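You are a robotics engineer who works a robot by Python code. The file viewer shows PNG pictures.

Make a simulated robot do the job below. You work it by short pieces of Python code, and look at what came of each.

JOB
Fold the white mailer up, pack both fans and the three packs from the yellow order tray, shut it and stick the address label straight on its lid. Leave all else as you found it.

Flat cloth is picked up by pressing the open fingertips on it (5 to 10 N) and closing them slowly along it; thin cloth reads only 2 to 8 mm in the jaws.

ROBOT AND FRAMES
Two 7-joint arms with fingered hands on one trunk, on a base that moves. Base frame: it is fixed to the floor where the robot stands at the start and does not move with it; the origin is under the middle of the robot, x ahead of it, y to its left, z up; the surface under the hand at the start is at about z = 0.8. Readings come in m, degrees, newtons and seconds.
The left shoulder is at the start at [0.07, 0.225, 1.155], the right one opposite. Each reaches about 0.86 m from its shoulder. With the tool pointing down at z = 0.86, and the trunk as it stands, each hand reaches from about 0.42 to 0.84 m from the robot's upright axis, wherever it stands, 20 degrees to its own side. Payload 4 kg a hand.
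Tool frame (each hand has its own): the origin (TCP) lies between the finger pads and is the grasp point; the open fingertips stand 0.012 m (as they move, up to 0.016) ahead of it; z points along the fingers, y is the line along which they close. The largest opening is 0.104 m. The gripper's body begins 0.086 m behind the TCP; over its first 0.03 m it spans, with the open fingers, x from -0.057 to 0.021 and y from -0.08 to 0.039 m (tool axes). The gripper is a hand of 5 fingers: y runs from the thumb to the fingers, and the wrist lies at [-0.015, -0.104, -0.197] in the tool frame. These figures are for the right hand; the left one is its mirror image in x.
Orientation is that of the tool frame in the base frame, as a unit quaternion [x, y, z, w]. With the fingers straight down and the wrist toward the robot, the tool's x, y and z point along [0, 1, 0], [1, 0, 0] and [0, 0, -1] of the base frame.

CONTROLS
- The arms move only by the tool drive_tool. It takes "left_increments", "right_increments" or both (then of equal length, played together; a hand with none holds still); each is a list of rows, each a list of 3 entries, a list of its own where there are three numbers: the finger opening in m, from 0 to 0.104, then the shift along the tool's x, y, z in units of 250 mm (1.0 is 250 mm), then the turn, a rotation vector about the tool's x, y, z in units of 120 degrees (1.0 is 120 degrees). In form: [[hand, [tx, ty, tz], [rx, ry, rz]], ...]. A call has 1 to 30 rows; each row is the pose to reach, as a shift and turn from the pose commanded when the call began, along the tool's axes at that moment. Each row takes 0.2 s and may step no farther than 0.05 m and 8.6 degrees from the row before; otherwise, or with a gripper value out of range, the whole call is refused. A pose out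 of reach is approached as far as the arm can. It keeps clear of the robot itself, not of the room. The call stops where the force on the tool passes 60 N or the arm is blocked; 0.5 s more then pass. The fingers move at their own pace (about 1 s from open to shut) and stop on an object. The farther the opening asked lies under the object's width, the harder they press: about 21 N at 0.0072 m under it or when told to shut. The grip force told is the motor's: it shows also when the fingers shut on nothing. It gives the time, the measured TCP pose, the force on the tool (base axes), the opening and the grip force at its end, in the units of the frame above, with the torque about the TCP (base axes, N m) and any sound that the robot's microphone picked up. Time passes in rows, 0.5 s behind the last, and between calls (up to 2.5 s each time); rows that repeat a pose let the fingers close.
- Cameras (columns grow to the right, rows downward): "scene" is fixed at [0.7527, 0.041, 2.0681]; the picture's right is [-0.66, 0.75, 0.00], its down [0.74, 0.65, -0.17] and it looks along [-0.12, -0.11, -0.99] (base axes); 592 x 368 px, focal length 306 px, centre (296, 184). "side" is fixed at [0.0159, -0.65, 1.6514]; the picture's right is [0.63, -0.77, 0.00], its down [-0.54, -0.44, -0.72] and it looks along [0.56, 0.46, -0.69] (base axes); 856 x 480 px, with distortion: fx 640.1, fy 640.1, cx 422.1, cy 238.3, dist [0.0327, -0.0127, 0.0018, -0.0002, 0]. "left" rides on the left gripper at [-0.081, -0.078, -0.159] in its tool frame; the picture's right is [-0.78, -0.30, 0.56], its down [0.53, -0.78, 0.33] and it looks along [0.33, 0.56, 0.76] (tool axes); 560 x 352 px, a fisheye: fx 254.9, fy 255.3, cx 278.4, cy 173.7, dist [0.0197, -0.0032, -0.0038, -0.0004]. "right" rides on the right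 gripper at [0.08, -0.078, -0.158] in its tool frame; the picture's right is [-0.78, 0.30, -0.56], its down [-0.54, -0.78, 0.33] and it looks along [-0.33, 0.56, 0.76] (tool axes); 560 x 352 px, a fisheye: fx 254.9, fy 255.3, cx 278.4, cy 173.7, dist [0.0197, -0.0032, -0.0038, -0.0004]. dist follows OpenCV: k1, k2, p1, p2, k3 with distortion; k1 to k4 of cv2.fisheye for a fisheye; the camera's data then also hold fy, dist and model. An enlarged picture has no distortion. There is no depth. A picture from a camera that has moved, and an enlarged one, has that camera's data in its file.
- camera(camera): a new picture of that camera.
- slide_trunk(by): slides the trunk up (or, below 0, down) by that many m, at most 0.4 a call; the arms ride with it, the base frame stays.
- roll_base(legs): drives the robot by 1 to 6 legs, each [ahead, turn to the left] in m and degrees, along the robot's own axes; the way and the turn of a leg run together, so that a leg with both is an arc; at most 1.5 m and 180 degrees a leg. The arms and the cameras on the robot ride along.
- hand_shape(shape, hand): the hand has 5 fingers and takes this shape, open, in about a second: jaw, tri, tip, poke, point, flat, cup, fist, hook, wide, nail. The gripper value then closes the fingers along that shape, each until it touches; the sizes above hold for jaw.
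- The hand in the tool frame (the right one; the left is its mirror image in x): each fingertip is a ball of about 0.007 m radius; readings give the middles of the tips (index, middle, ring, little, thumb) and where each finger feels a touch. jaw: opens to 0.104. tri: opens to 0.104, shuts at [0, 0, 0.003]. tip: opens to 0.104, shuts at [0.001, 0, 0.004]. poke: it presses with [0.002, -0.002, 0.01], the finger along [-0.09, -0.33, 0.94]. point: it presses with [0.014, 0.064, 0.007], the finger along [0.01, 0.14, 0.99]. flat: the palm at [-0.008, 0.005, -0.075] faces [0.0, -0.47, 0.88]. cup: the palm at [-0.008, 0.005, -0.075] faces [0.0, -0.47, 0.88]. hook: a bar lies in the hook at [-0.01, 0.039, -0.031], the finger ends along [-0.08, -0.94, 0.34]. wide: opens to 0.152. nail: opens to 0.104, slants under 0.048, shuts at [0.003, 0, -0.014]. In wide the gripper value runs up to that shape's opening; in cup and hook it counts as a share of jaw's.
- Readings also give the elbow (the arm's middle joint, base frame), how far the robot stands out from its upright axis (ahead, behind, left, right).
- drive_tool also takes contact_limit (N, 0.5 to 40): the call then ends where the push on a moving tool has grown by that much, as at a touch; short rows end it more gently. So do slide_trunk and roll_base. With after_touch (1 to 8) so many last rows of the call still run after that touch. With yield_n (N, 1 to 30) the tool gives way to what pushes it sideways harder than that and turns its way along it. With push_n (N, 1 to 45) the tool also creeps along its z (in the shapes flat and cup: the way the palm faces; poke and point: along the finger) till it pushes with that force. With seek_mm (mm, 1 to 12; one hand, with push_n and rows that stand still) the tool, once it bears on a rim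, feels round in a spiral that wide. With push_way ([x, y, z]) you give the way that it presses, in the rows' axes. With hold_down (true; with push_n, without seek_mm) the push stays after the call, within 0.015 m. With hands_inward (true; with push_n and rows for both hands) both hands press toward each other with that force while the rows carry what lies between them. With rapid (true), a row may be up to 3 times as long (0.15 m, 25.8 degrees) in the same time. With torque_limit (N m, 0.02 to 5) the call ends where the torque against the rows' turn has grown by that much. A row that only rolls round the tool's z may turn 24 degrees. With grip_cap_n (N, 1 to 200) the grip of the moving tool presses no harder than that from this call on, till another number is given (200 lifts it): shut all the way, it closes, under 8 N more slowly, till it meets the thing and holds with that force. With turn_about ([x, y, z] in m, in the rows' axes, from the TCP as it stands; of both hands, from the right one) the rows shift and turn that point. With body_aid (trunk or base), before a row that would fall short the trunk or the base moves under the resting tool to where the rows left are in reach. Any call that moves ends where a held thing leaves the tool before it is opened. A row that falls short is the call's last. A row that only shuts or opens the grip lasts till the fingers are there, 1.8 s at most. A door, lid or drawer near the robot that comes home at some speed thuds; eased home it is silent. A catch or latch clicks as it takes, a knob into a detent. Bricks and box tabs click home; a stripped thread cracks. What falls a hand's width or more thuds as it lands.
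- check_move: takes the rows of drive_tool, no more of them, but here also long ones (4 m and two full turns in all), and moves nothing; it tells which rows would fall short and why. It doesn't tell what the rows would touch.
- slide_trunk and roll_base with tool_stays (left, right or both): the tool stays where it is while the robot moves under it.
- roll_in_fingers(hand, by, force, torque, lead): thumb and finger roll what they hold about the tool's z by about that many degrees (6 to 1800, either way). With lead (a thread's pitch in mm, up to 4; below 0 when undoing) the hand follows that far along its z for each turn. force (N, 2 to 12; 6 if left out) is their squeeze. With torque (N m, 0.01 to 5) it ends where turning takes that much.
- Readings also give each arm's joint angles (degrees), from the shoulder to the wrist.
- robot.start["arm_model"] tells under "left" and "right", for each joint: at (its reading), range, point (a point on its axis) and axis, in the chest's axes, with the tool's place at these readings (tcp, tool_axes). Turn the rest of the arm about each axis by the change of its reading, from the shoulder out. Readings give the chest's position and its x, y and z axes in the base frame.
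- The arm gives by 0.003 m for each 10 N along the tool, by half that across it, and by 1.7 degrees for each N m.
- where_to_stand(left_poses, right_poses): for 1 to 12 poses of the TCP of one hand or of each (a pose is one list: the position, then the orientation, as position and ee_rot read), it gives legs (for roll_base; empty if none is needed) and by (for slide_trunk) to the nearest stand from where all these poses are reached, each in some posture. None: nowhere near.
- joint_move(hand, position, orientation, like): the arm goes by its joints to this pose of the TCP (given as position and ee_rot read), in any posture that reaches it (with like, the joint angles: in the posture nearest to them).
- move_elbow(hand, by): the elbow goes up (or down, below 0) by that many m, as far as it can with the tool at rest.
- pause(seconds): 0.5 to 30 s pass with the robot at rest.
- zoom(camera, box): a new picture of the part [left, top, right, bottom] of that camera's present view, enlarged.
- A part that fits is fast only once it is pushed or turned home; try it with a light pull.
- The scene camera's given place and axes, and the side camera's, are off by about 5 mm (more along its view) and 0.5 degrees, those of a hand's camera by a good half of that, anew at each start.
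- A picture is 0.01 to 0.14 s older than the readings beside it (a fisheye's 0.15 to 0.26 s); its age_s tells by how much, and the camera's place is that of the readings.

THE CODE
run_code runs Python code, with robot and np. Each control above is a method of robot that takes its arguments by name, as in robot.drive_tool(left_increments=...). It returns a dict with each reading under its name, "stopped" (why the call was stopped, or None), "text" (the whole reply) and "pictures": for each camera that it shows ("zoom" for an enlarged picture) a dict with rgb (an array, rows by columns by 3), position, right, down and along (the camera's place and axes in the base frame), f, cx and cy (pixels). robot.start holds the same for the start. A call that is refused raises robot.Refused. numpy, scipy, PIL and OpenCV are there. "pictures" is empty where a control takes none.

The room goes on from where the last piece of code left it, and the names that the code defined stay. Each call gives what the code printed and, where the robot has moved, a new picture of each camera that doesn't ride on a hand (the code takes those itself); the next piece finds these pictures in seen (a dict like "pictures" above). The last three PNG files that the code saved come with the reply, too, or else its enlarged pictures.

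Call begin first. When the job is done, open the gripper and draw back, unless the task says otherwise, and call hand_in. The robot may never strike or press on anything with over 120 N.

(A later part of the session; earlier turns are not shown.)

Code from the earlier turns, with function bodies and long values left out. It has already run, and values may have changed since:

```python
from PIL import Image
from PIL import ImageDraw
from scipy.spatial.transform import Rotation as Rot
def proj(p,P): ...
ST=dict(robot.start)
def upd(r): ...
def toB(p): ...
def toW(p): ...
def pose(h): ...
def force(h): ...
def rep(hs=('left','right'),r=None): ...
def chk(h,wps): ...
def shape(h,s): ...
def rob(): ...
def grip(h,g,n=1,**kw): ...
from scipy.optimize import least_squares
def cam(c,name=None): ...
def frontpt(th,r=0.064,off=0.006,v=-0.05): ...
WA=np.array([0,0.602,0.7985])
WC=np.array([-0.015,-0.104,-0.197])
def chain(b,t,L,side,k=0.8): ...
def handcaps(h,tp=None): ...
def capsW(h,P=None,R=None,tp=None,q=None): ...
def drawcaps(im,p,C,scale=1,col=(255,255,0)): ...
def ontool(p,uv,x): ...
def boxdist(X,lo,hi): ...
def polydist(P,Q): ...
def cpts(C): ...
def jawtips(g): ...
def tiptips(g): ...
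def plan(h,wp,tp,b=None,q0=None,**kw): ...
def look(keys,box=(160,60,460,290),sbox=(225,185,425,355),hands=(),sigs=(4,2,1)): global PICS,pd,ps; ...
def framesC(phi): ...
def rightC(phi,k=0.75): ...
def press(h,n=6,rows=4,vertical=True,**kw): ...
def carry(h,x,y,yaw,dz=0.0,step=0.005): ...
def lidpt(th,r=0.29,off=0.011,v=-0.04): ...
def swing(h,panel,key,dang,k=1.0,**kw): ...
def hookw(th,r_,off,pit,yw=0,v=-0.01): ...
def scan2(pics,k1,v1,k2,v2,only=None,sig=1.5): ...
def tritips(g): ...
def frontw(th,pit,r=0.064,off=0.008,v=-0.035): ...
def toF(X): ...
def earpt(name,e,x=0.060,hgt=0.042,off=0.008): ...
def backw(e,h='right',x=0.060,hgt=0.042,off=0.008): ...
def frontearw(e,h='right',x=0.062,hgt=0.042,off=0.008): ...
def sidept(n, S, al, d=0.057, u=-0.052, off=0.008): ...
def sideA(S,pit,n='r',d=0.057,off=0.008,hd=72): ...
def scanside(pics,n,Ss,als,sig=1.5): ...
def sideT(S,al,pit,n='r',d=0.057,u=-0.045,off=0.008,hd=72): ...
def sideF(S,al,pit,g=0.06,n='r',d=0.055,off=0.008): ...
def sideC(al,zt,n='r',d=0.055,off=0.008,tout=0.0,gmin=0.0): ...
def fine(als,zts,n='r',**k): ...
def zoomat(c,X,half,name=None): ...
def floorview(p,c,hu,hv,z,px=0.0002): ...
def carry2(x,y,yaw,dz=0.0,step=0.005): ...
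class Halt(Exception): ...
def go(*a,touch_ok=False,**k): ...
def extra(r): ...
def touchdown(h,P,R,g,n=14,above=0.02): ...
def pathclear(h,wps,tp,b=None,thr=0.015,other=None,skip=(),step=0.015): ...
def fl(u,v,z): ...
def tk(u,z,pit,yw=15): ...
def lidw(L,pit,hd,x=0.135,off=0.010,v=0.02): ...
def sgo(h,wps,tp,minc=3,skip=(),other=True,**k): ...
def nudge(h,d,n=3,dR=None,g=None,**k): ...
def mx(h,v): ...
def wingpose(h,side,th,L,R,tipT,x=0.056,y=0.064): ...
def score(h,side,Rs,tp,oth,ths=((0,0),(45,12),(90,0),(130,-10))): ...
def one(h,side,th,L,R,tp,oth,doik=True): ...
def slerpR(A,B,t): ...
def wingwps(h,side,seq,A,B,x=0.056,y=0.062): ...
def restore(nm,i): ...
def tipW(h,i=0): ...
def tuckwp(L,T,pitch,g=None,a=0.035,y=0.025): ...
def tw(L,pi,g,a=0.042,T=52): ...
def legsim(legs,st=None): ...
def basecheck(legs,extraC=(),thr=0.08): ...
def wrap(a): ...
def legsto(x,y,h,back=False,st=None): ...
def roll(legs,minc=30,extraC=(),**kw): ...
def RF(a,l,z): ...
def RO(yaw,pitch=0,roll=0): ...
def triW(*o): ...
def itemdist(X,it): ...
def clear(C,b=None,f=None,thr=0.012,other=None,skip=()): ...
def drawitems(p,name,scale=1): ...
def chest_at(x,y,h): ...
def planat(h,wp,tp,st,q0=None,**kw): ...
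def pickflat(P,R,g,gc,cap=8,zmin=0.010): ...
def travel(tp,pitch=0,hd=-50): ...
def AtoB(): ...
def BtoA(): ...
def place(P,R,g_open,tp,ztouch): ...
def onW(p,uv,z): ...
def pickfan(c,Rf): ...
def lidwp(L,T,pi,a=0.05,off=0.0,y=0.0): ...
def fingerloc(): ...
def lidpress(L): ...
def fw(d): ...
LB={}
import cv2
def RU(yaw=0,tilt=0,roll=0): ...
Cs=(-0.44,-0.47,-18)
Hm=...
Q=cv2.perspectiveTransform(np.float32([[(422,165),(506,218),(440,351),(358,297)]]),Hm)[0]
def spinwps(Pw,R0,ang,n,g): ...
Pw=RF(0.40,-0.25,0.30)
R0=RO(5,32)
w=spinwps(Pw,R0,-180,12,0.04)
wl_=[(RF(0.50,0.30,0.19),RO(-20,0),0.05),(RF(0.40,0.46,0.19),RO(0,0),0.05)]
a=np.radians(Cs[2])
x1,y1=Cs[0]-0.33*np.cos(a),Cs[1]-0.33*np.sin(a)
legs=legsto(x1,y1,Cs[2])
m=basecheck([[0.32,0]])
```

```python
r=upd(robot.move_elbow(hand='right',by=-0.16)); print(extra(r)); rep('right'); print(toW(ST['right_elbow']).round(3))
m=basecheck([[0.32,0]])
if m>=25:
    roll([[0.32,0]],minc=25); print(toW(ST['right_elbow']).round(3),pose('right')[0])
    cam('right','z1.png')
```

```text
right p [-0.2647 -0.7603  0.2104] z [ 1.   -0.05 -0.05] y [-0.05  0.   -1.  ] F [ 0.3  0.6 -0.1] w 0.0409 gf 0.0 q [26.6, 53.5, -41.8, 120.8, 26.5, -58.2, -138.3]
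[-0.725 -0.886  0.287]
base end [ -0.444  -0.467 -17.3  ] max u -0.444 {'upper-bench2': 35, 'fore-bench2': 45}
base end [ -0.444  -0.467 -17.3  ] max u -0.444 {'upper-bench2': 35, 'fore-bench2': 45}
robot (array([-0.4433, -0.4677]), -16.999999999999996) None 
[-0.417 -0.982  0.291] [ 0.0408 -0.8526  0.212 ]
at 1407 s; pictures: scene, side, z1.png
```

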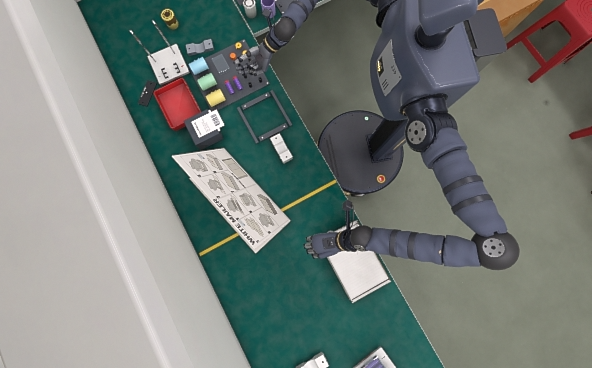

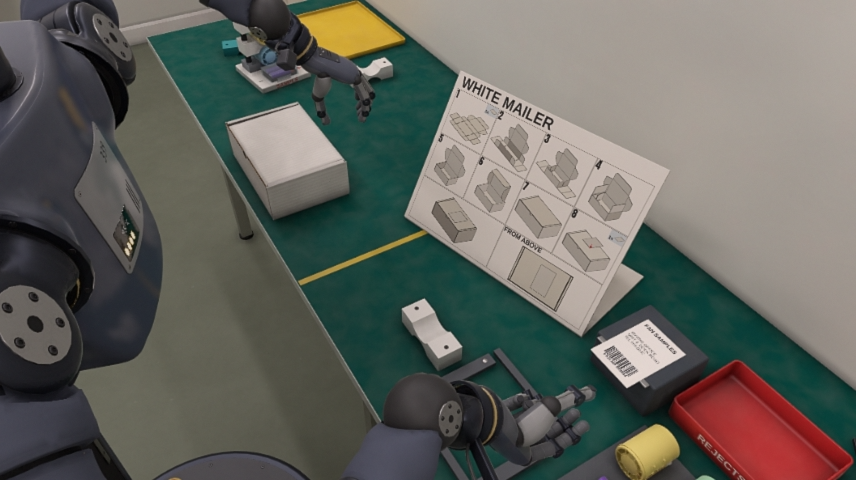

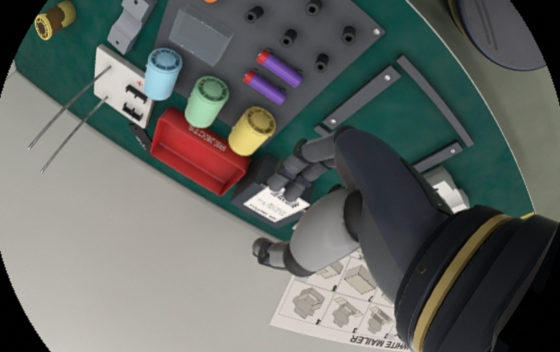

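```python
Rg=RU(-0.3,2); Pg=np.array([0.203,-0.7674,0.0757])
w=[(np.array([0.09,-0.78,0.15]),Rg,0.035),(Pg+[-0.06,0,0.012],Rg,0.03),(Pg+[-0.035,0,0],Rg,0.03)]
sgo('right',w,tritips(0.035),minc=8,step=0.015); print(toW(ST['right_elbow']).round(3))
def drawlab(p,Q,name,scale=2,extraP=()):
    im=Image.fromarray(p['rgb']); im=im.resize((im.width*scale,im.height*scale),Image.BICUBIC); d=ImageDraw.Draw(im)
    Q=np.array(list(Q)+[Q[0]]); X=np.concatenate([np.linspace(Q[i],Q[i+1],8) for i in range(len(Q)-1)])
    d.line([tuple(x) for x in proj(p,toB(X))*scale],fill=(255,0,0),width=1)
    for X in extraP:
        x,y=proj(p,toB(np.array([X])))[0]*scale; d.ellipse([x-3,y-3,x+3,y+3],outline=(0,255,0))
    im.save(name)
LQ=[LB[k] for k in('FL','FR','BR','BL')]; TPS=[tipW('right',i) for i in(0,1,4)]; print(TPS)
qa=zoomat('right',np.array([0.21,-0.767,0.076]),60); drawlab(qa,LQ,'z1.png',2,TPS)
qb=zoomat('side',np.array([0.2,-0.767,0.076]),55); drawlab(qb,LQ,'z2.png',1,TPS)
qc=zoomat('scene',np.array([0.2,-0.767,0.076]),28); drawlab(qc,LQ,'z3.png',2,TPS)
```

```text
right path 16 {}
right p [ 0.17   -0.7663  0.0744] z [ 1.   -0.   -0.04] y [-0.04  0.   -1.  ] F [-0.5 -0.3  0.3] w 0.0299 gf 0.1 q [33.1, 24.2, -53.5, 82.5, 11.1, -43.0, -141.2]
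[-0.309 -0.871  0.217]
[array([ 0.1734, -0.7755,  0.0522]), array([ 0.1738, -0.7577,  0.0523]), array([ 0.1737, -0.7664,  0.0974])]
px [250. 229.]
px [612. 366.]
px [219. 118.]
at 1411 s; pictures: scene, side, z1.png, z2.png, z3.png
```

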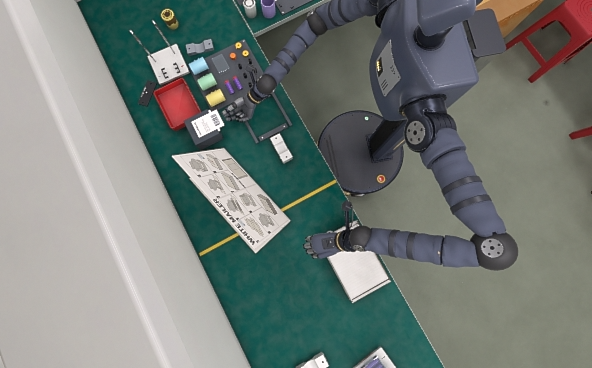

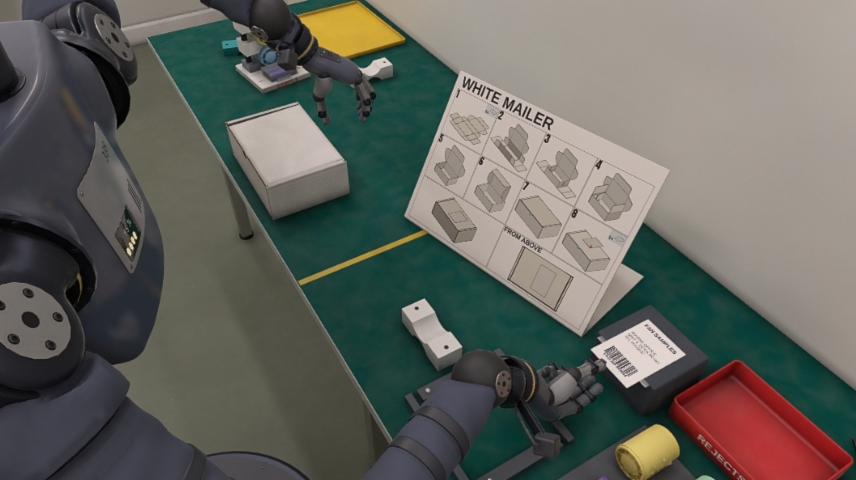

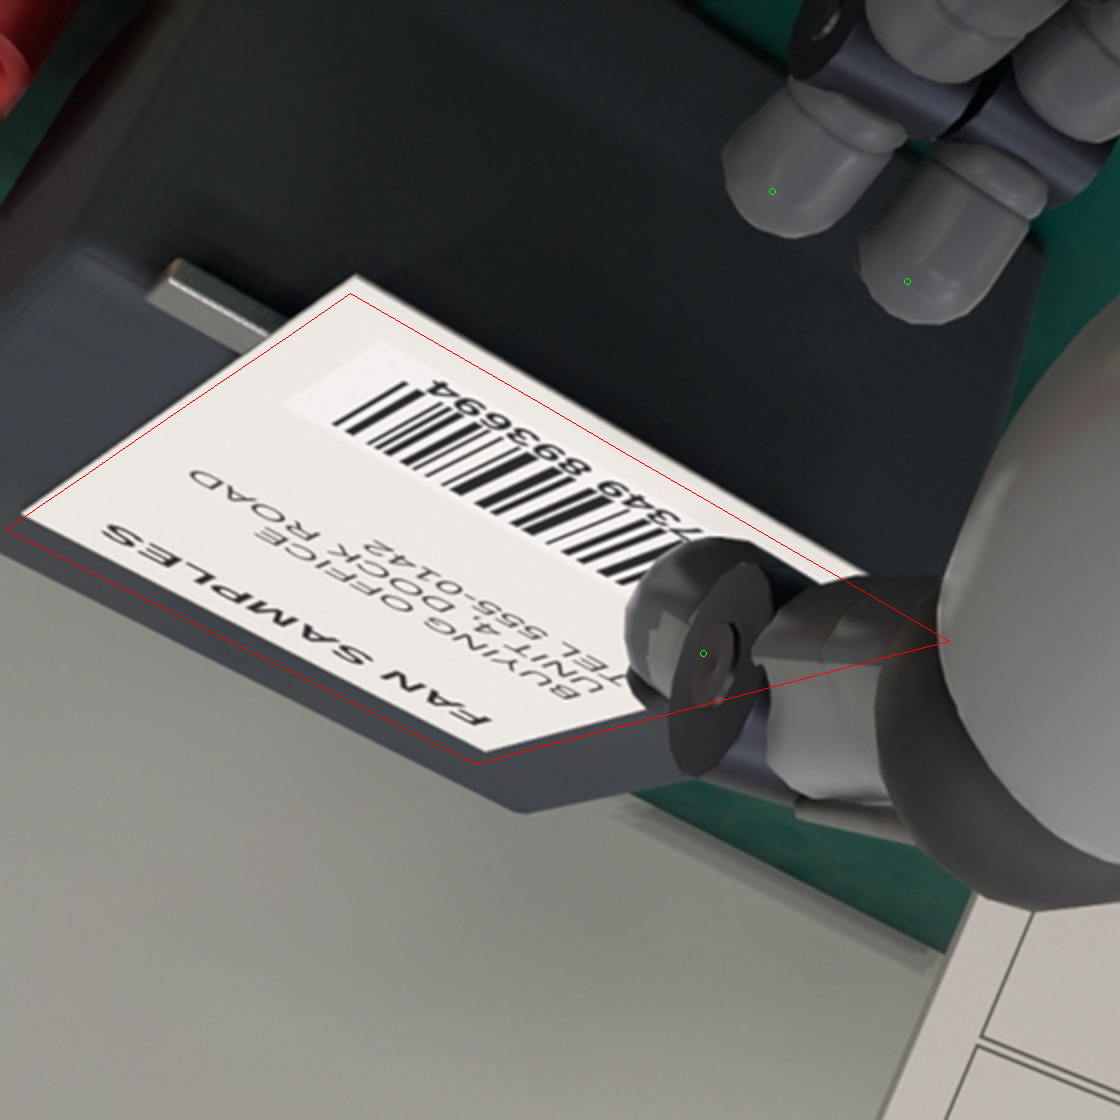

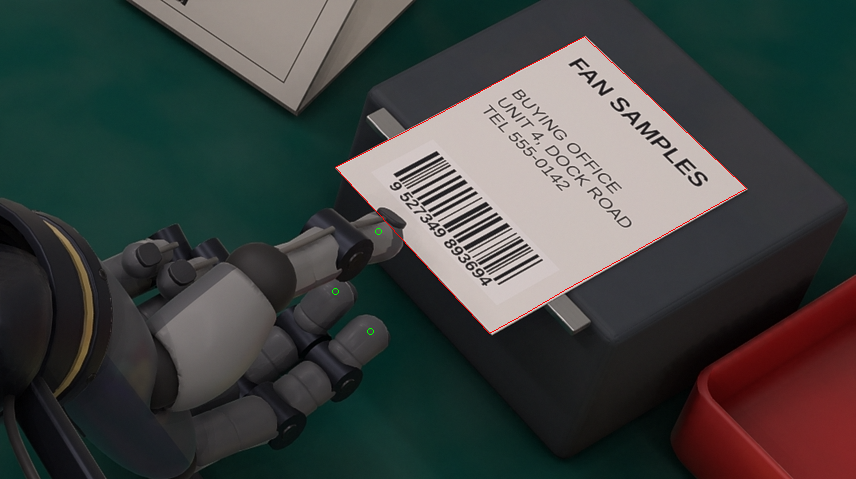

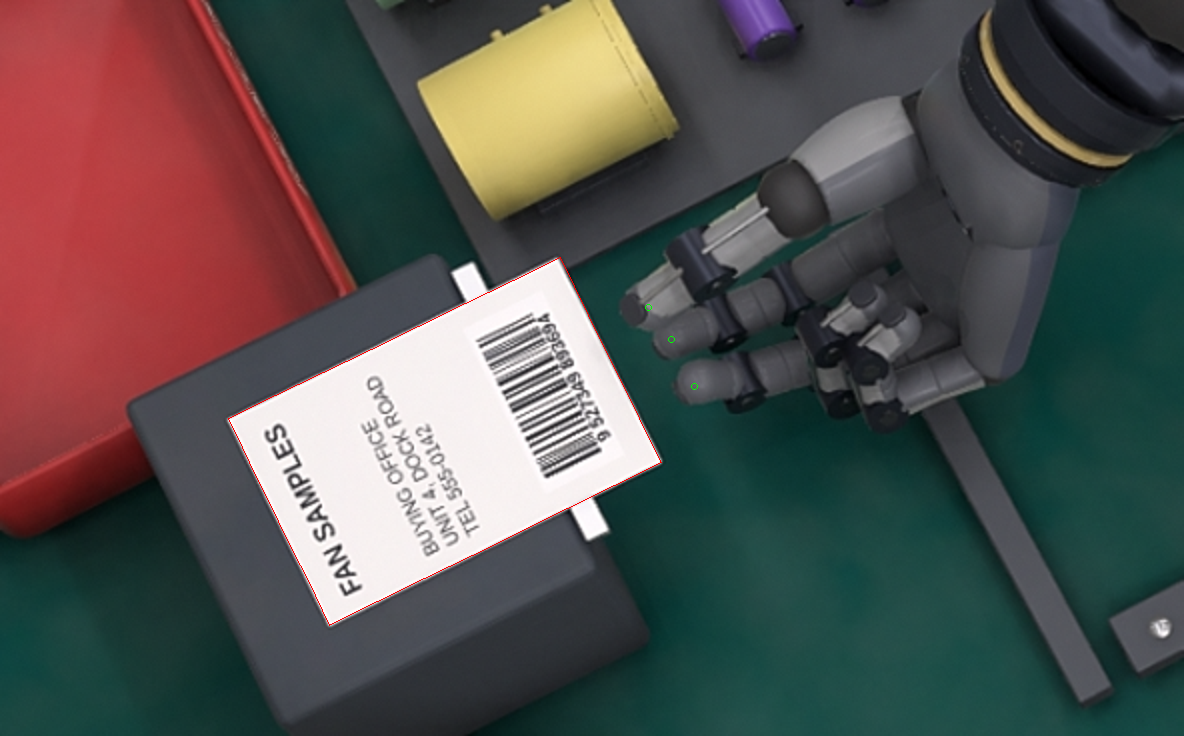

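```python
for nm,a,b in[('FR',(356/2,274/2),(559/2,258/2)),('BR',(21/2,514/2),(228/2,419/2)),('BL',(486/2,752/2),(329/2,626/2))]:
    print(nm,triW((qa,a),(qc,b)))
Pg=np.array([0.2003,-0.7674,0.0742])
r=go(right=[(Pg+[-0.008,0,0],Rg,0.02)],step=0.006,contact_limit=2.5)
r=go(right=[(Pg,Rg,0.02)],step=0.003,contact_limit=2.5)
TPS=[tipW('right',i) for i in(0,1,4)]; print(TPS)
qa=zoomat('right',np.array([0.21,-0.767,0.076]),50); drawlab(qa,LQ,'z1.png',2,TPS)
qb=zoomat('side',np.array([0.2,-0.767,0.076]),40); drawlab(qb,LQ,'z2.png',1,TPS)
```

```text
FR (array([ 0.1921, -0.8056,  0.0739]), [0.0004, 0.0004])
BR (array([ 0.3062, -0.8056,  0.0742]), [0.0009, 0.0009])
BL (array([ 0.3065, -0.7298,  0.0742]), [0.0007, 0.0007])
right p [ 0.1919 -0.7686  0.0746] z [ 1.   -0.01 -0.03] y [-0.03 -0.   -1.  ] F [-0.6 -0.8  0.4] w 0.0192 gf 0.0 q [36.0, 21.8, -54.2, 76.8, 12.1, -40.8, -142.3]
right p [ 0.1992 -0.7658  0.0736] z [ 1.   -0.01 -0.03] y [-0.03  0.   -1.  ] F [0.2 0.5 0.6] w 0.0193 gf 0.0 q [36.9, 20.7, -54.4, 74.6, 12.7, -39.7, -142.6]
[array([ 0.202 , -0.7746,  0.0559]), array([ 0.2025, -0.7572,  0.0562]), array([ 0.2035, -0.7651,  0.091 ])]
px [268. 221.]
px [612. 366.]
at 1413 s; pictures: scene, side, z1.png, z2.png
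```

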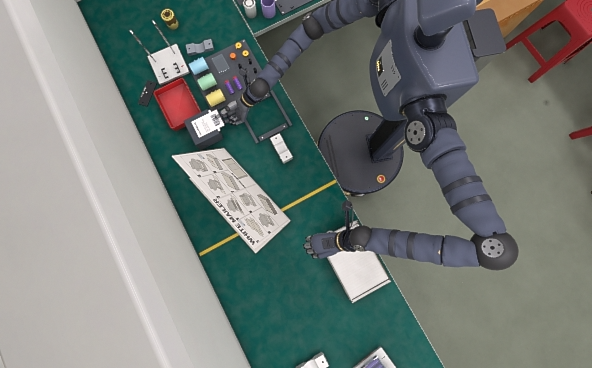

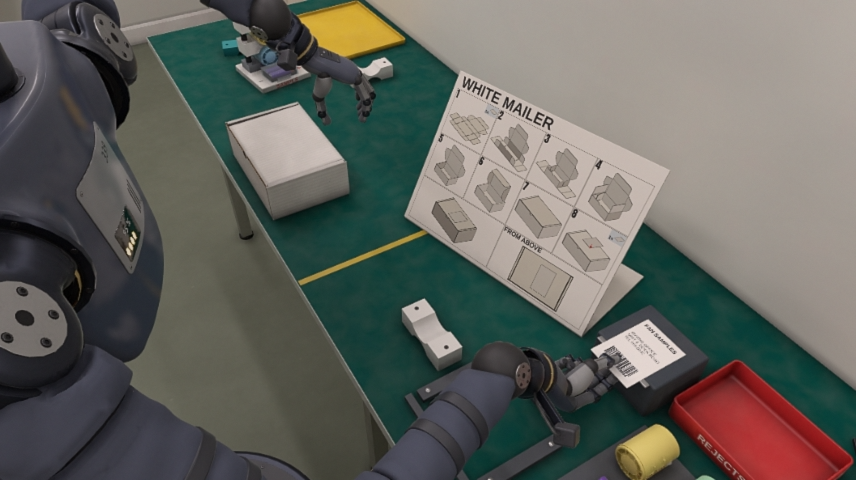

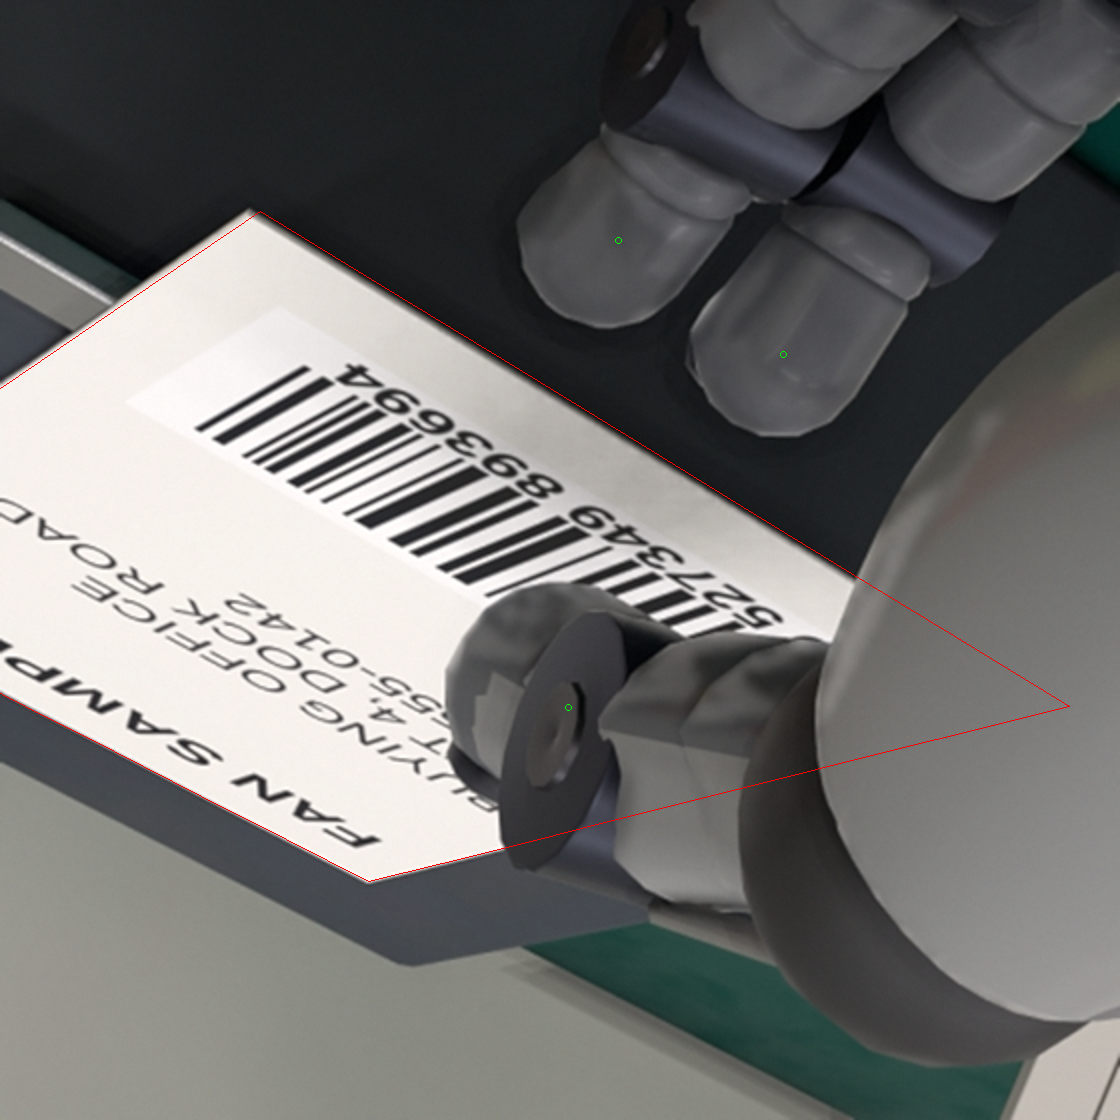

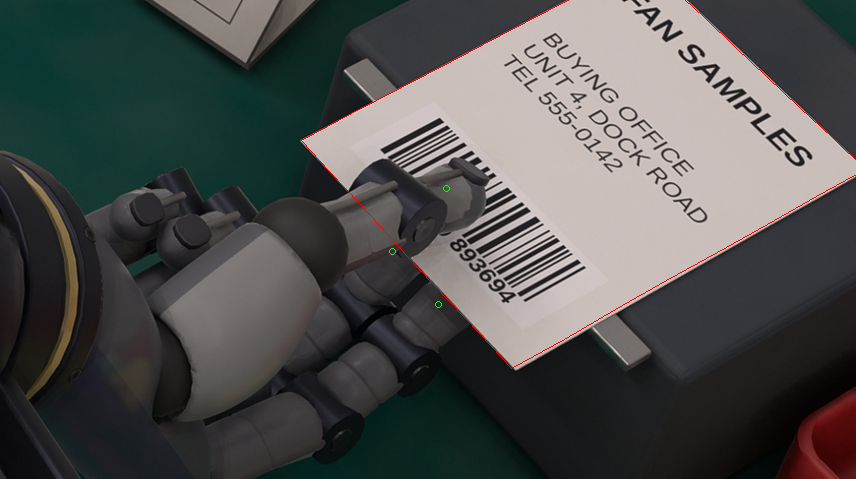

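```python
Pg=np.array([0.2005,-0.7674,0.0752])
r=go(right=[(Pg,Rg,0.008,3)],grip_cap_n=10)
r=grip('right',0.0,5,grip_cap_n=10); print(extra(r)); rep('right')
TPS=[tipW('right',i) for i in(0,1,4)]; print(TPS)
qa=zoomat('right',np.array([0.23,-0.767,0.076]),65); drawlab(qa,LQ,'z1.png',2,TPS)
qb=zoomat('side',np.array([0.23,-0.767,0.076]),50); drawlab(qb,LQ,'z2.png',1,TPS)
```

```text
> right_touch: [[0.0079, 0.0013, 0.0023], [-0.0093, 0.0011, 0.0008], -, -, [0.0013, 0.0006, 0.0008]]
right p [ 0.2017 -0.7675  0.0767] z [ 1.   -0.   -0.03] y [-0.03  0.01 -1.  ] F [ 0.5 -0.8  2. ] w 0.0104 gf 0.0 q [37.5, 20.8, -54.5, 74.6, 13.8, -40.2, -143.0]
left_mean force: [0.13, 0.04, 0.1] | right_mean force: [0.16, -0.06, 0.93] | right_touch: [[0.0077, 0.0, 0.0028], [-0.0096, 0.0004, 0.0036], -, -, [0.0012, -0.0007, 0.0018]] | stopped in row 1 (right hand): the held thing left the tool; the commanded pose is now the measured one
right p [ 0.1998 -0.7678  0.0755] z [ 1.   -0.   -0.03] y [-0.03  0.01 -1.  ] F [-0.3  0.3  2.1] w 0.0015 gf 10.2 q [37.4, 20.9, -54.5, 74.7, 13.8, -40.3, -143.0]
[array([ 0.2021, -0.7757,  0.0705]), array([ 0.2028, -0.758 ,  0.0697]), array([ 0.2027, -0.7676,  0.0807])]
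px [258. 225.]
px [628. 357.]
at 1415 s; pictures: scene, side, z1.png, z2.png
```

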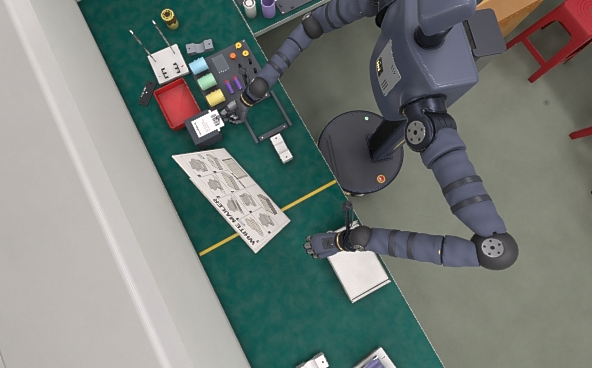

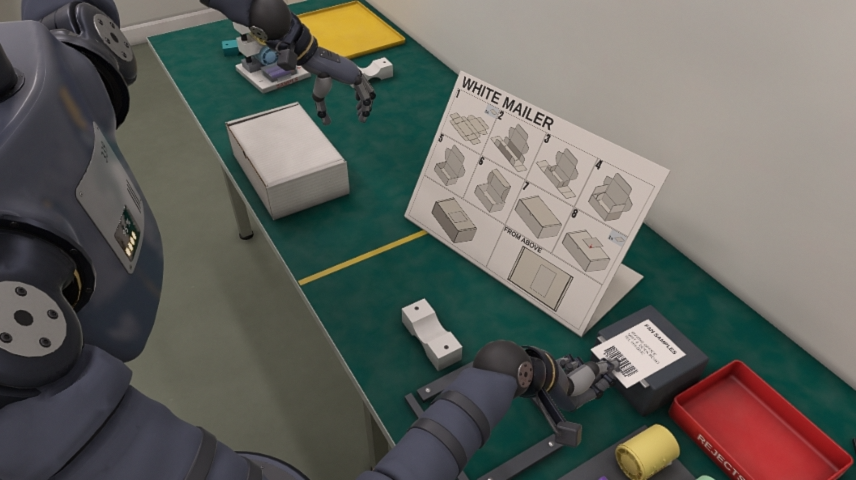

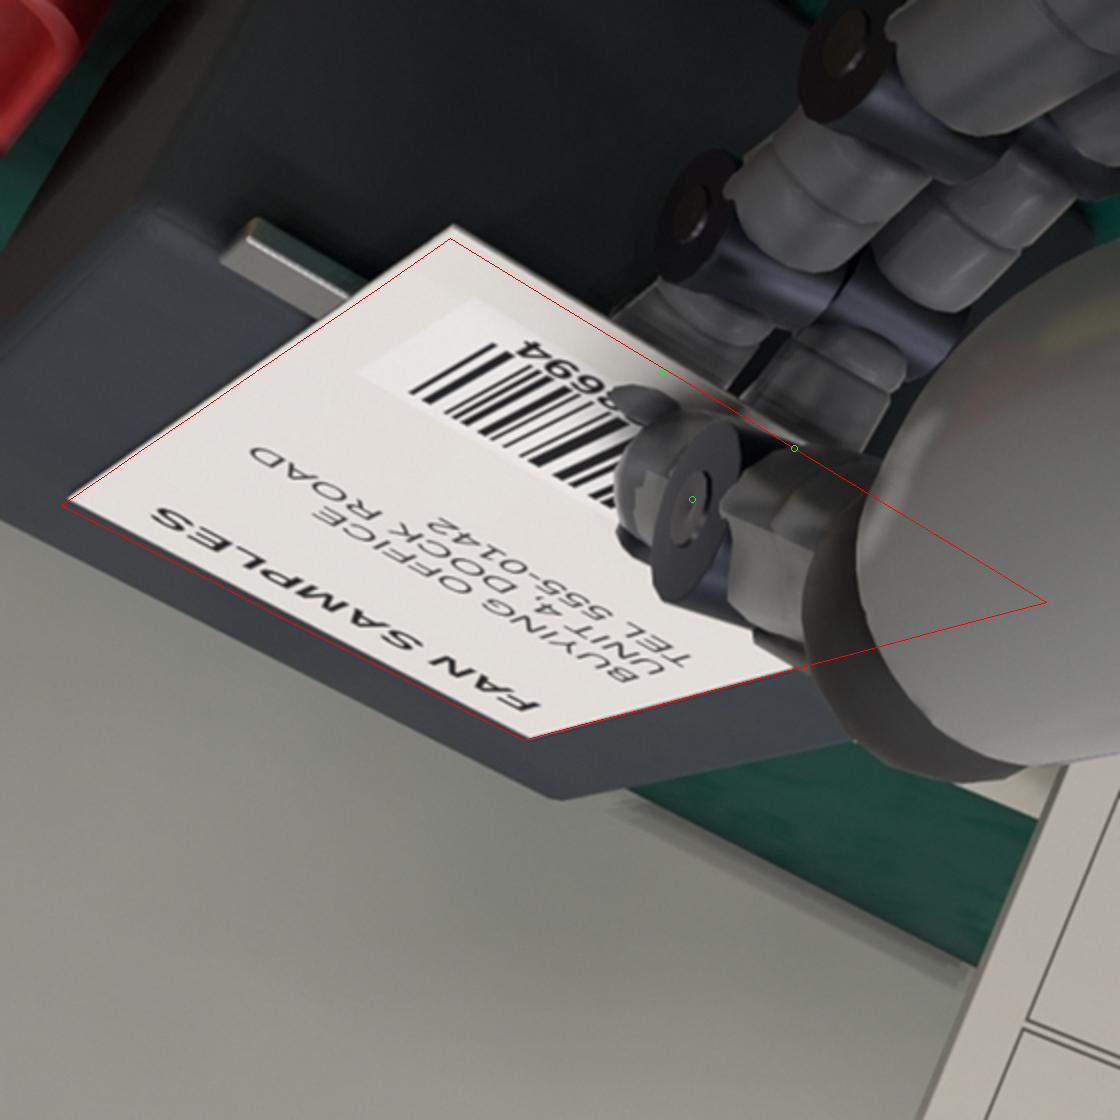

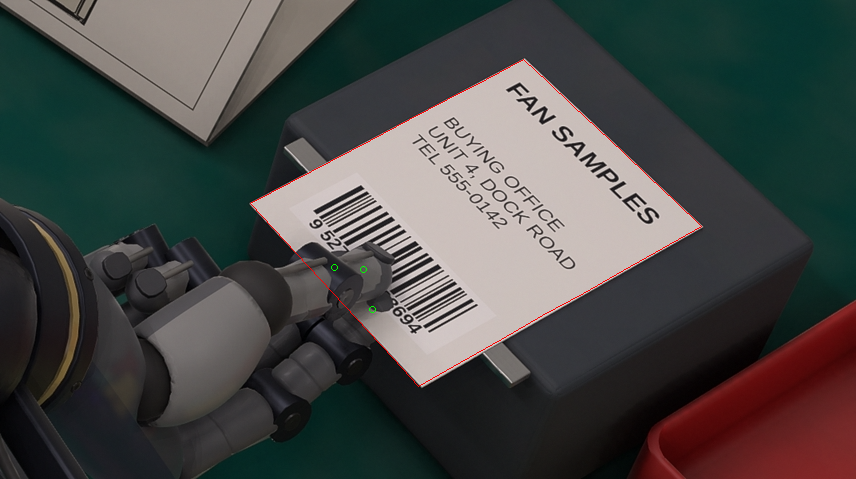

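```python
r=grip('right',0.0,3,grip_cap_n=7); print(extra(r)); rep('right')
for d in[(-0.001,0.002),(-0.003,0.005),(-0.006,0.009)]:
    r=go(right=[(Pg+[d[0],0,d[1]],Rg,0.0)],step=0.0015,quiet=True,touch_ok=True); print(d,force('right').round(1),np.round(ST['right_moment'],2),ST['right_width'],extra(r))
    if np.linalg.norm(force('right'))>6 or r['stopped']: break
TPS=[tipW('right',i) for i in(0,1,4)]
qa=zoomat('right',np.array([0.23,-0.767,0.076]),65); drawlab(qa,LQ,'z1.png',2,TPS)
qb=zoomat('side',np.array([0.23,-0.767,0.076]),50); drawlab(qb,LQ,'z2.png',1,TPS)
```

```text
left_mean force: [0.02, 0.17, -0.28] | right_mean force: [-0.61, 0.18, 1.41] | right_touch: [[0.0075, 0.0004, 0.0038], [-0.009, 0.0002, 0.0027], -, -, [0.0005, 0.0, 0.0031]]
right p [ 0.1995 -0.7678  0.0753] z [ 1.   -0.   -0.03] y [-0.03  0.01 -1.  ] F [-1.6  0.   1.3] w 0.0005 gf 7.0 q [37.4, 20.9, -54.5, 74.7, 13.8, -40.3, -143.0]
(-0.001, 0.002) [0.1 0.7 0.1] [0.02 0.   0.  ] 0.0004 right_touch: [[0.0074, 0.0001, 0.0026], [-0.0088, 0.0006, 0.0033], -, -, [0.0, -0.0001, 0.0029]]
(-0.003, 0.005) [-0.1 -0.9 -0.4] [-0.03  0.01 -0.03] 0.0 right_touch: [[0.0077, 0.0007, 0.0033], [-0.0091, 0.001, 0.003], -, -, [0.0004, 0.0002, 0.0032]]
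(-0.006, 0.009) [-0.3  0.1  0.5] [ 0.    0.01 -0.03] 0.0 right_touch: [[0.0082, 0.0008, 0.0032], [-0.0088, 0.0017, 0.0032], -, -, [0.0004, -0.0002, 0.0033]]
px [256. 219.]
px [628. 357.]
at 1419 s; pictures: scene, side, z1.png, z2.png
```

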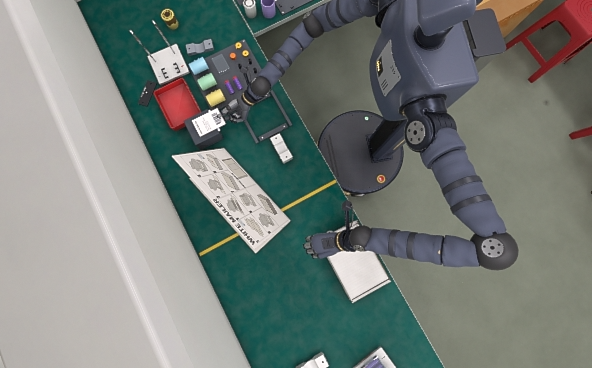

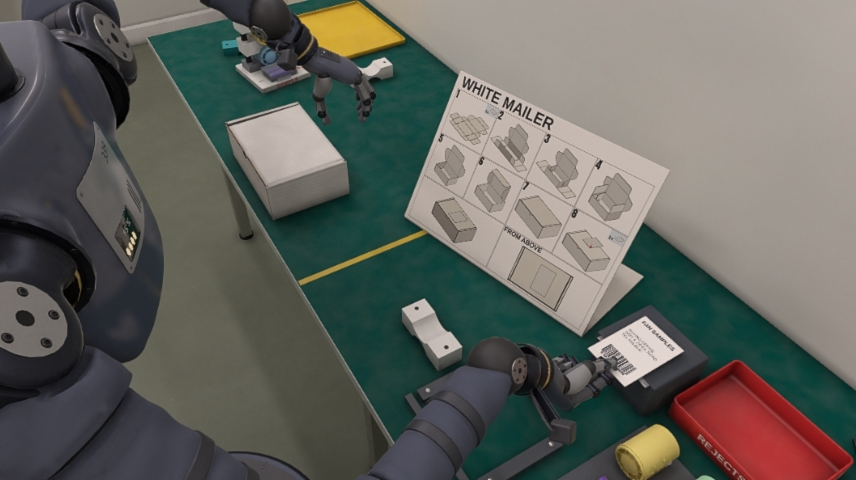

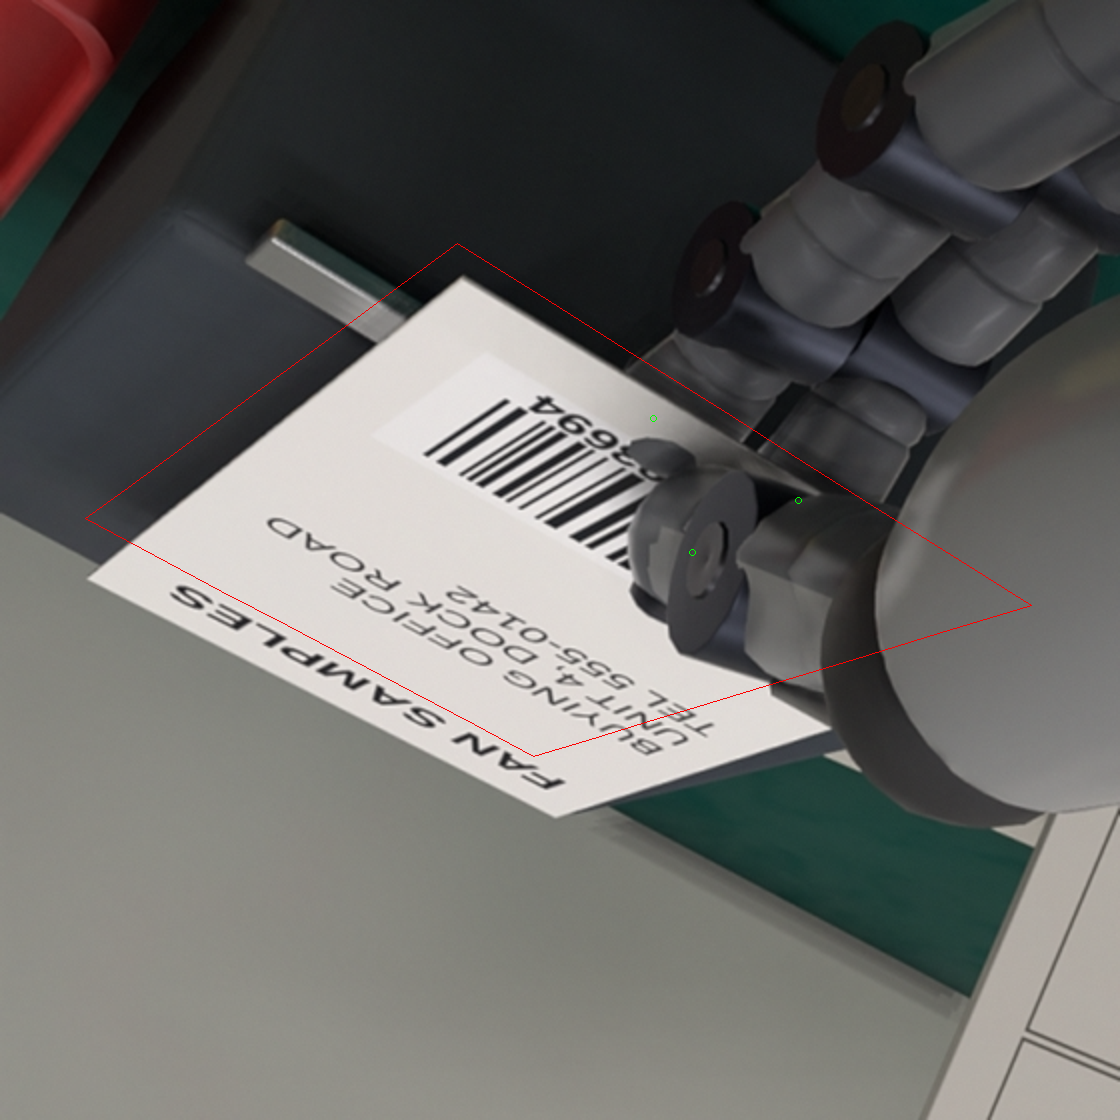

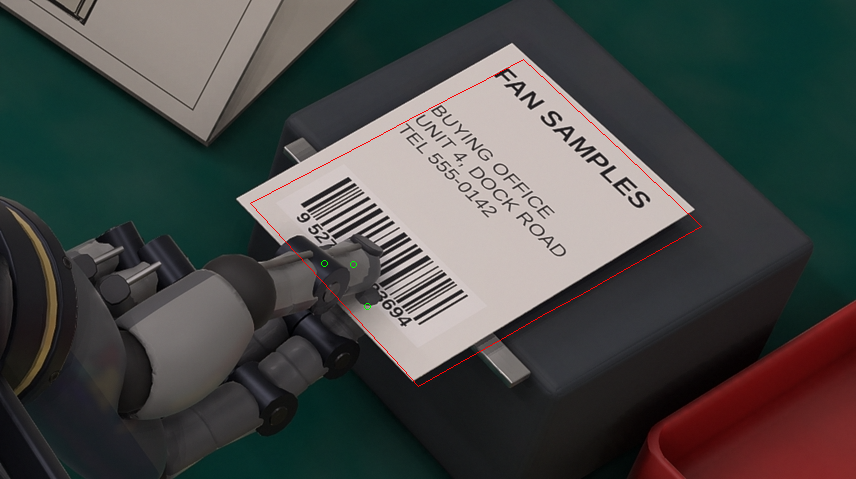

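```python
w=[(Pg+[-0.03,0,0.04],Rg,0.0),(np.array([0.13,-0.74,0.18]),RU(-8,3),0.0)]
sgo('right',w,tritips(0.0),minc=-5,step=0.012,skip=('bar','disp'))
P,R=pose('right'); C0=P+R@np.array([0,0,0.048])
qa=zoomat('right',C0,70,'z1.png'); qb=zoomat('side',C0,50,'z2.png'); qc=zoomat('scene',C0,28,'z3.png'); print(toW(ST['right_elbow']).round(3))
```

```text
right path 9 {}
  > right_touch: [[0.0076, 0.0006, 0.003], [-0.0086, 0.0019, 0.0028], -, -, [0.0012, -0.0006, 0.0031]]
right p [ 0.1298 -0.741   0.1803] z [ 0.99 -0.14 -0.05] y [-0.05  0.01 -1.  ] F [-0.4  0.4  0.3] w 0.0 gf 6.8 q [34.8, 24.9, -51.5, 104.7, 7.7, -70.1, -132.2]
px [249. 227.]
px [604. 317.]
px [219. 110.]
[-0.302 -0.88   0.222]
at 1422 s; pictures: scene, side, z1.png, z2.png, z3.png
```

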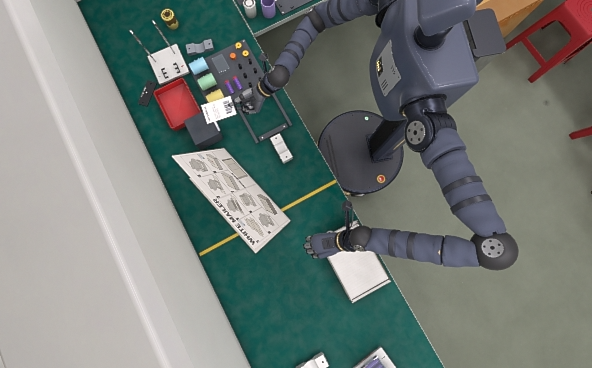

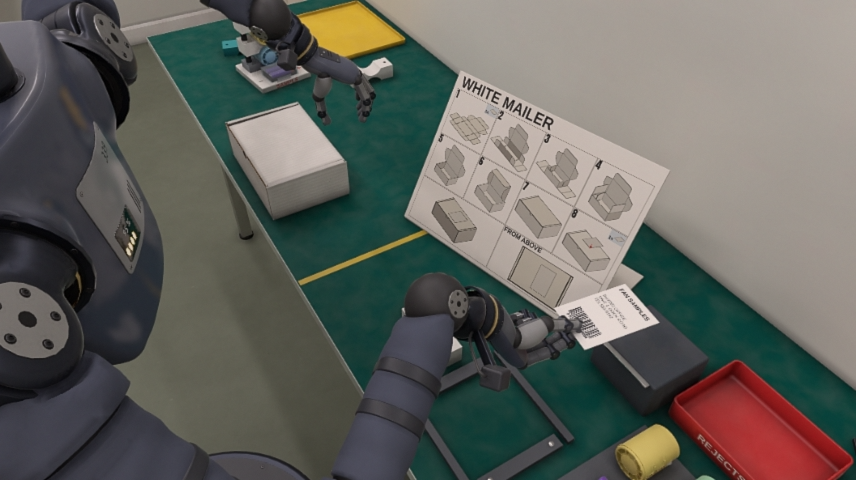

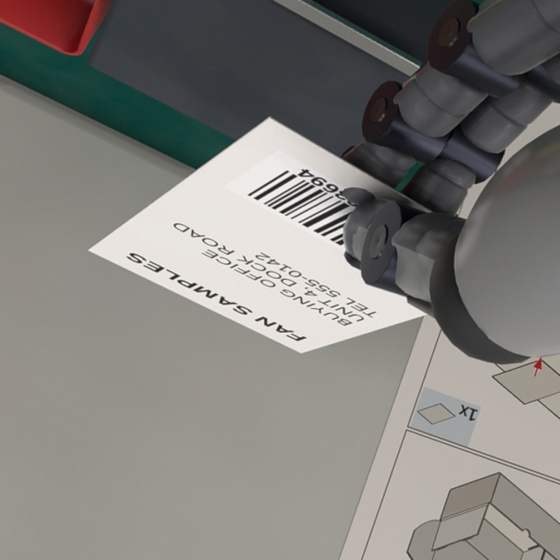

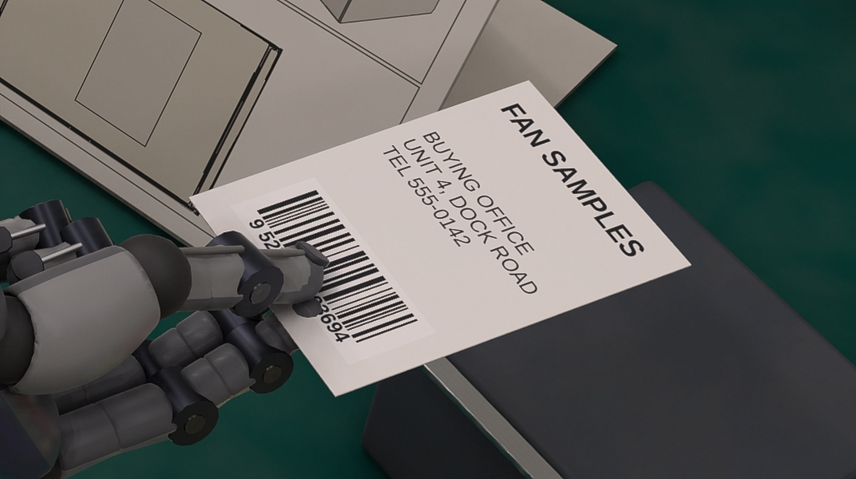

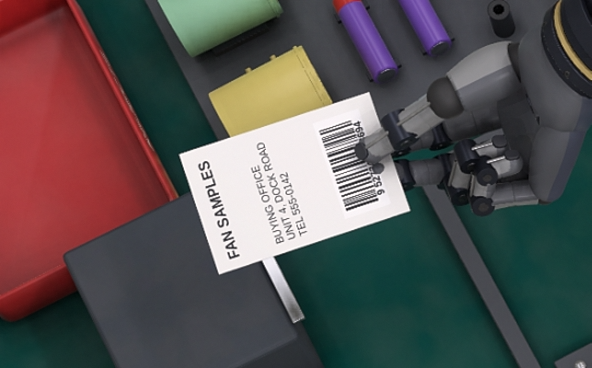

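```python
LM={'FL':(-0.057,0.0378,0),'FR':(-0.057,-0.0378,0),'BR':(0.057,-0.0378,0),'BL':(0.057,0.0378,0)}
def fitlab(obs,c0,R0):
    def f(x):
        Rr=Rot.from_rotvec(x[3:]).as_matrix()@R0
        return np.concatenate([(proj(p,toB(np.array([x[:3]+Rr@np.array(LM[k])])))[0]-np.array(uv)) for p,d in obs for k,uv in d.items()])
    s=least_squares(f,np.r_[c0,0,0,0]); Rr=Rot.from_rotvec(s.x[3:]).as_matrix()@R0
    print('label c',s.x[:3].round(4),'yaw,pitch,roll',Rot.from_matrix(Rr).as_euler('ZYX',degrees=True).round(1),'rms',np.sqrt(np.mean(s.fun**2)).round(2)); return s.x[:3],Rr
oa={'FR':(269,117),'BR':(89,250),'BL':(302,353)}; ob={'FL':(190,198),'FR':(335,396),'BR':(690,265),'BL':(529,80)}; oc={'FL':(410,210),'FR':(370,92),'BR':(179,155),'BL':(219,274)}
for obs in([(qb,ob),(qc,oc)],[(qa,oa),(qb,ob),(qc,oc)]):
    c,Rl_=fitlab(obs,C0,np.eye(3)); print(' in tool',(R.T@(c-P)).round(4),'rel',Rot.from_matrix((RU(0,0)@R.T)@Rl_).as_euler('ZYX',degrees=True).round(1))
LT=(R.T@(c-P),R.T@Rl_)
def labC():
    P,R=pose('right'); X=[P+R@(LT[0]+LT[1]@np.array(LM[k])) for k in('FL','FR','BR','BL')]
    return [('lab',X[i],X[(i+1)%4],0.001) for i in range(4)]
Ds=(-0.62,0.06,-5)
roll([[-0.36,0]],minc=20,extraC=labC())
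legs=legsto(Ds[0]-0.22,Ds[1]+0.02,Ds[2]); print(legs); basecheck(legs,labC())
```

```text
label c [ 0.1796 -0.747   0.1807] yaw,pitch,roll [-7.9 -1.1 -1. ] rms 0.38
 in tool [-0.0008 -0.0029  0.0501] rel [-0.1 -4.  -1.4]
label c [ 0.1798 -0.7473  0.1798] yaw,pitch,roll [-7.8 -1.  -0.7] rms 1.65
 in tool [-0.0005 -0.0021  0.0504] rel [ 0.  -3.9 -1.1]
base end [ -0.788  -0.362 -17.   ] max u -0.443 {}
robot (array([-0.787, -0.362]), -17.099999999999998) None right_touch: [[0.0081, 0.0007, 0.0035], [-0.0094, 0.0003, 0.0022], -, -, [0.0002, 0.0005, 0.0027]]
[[0, 113.9338804492458], [0.4452109621821034, 0], [0, -101.83388044924583]]
base end [-0.84  0.08 -5.  ] max u -0.787 {}
at 1425 s; pictures: scene, side
```

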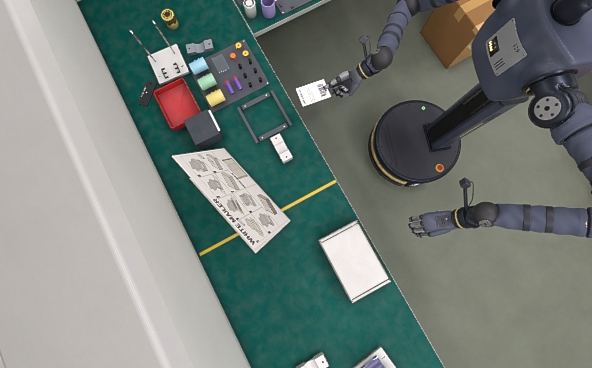

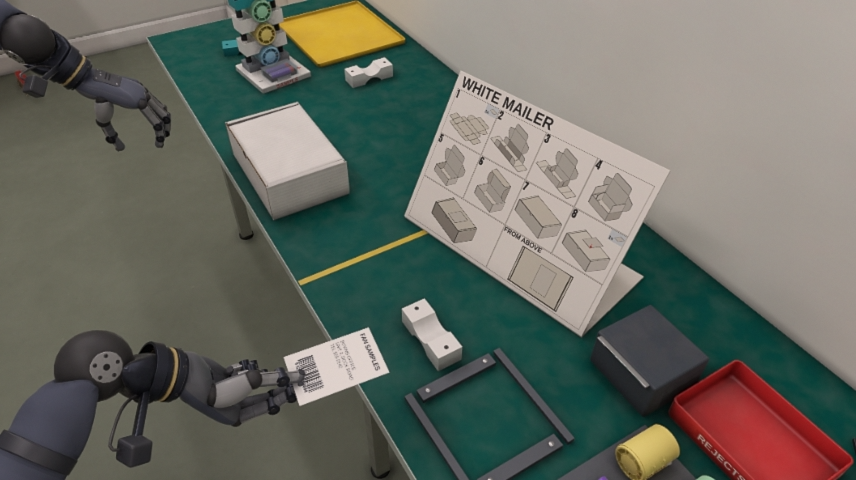

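```python
roll(legs,minc=25,extraC=labC())
(x,y),h=rob(); roll([[float(Ds[0]-x),0]],minc=20,extraC=labC())
P,R=pose('right'); C0=P+R@LT[0]; print(P,C0)
qa=zoomat('right',C0,70); qb=zoomat('side',C0,50); qc=zoomat('scene',C0,28)
LQ=[x[1] for x in labC()]
drawlab(qa,LQ,'z1.png',1); drawlab(qb,LQ,'z2.png',1); drawlab(qc,LQ,'z3.png',1)
```

```text
base end [-0.84  0.08 -5.  ] max u -0.787 {}
robot (array([-0.8372,  0.0777]), -5.099999999999998) None right_touch: [[0.0076, -0.0001, 0.0029], [-0.0094, 0.0012, 0.0033], -, -, [0.0004, -0.0002, 0.0033]]
base end [-0.621  0.058 -5.1  ] max u -0.621 {'f1-F': 52, 'f1-L': 52, 'f1-T': 56, 'f0-L': 59, 'f0-F': 60, 'f0-Ar': 63}
robot (array([-0.6236,  0.0614]), -5.399999999999999) None right_touch: [[0.0087, -0.0002, 0.0034], [-0.0089, 0.0, 0.003], -, -, [0.0, 0.0007, 0.0028]]
[-0.0051 -0.0876  0.1796] [ 0.0451 -0.0834  0.179 ]
px [247. 229.]
px [317. 110.]
px [336. 252.]
at 1439 s; pictures: scene, side, z1.png, z2.png, z3.png
```

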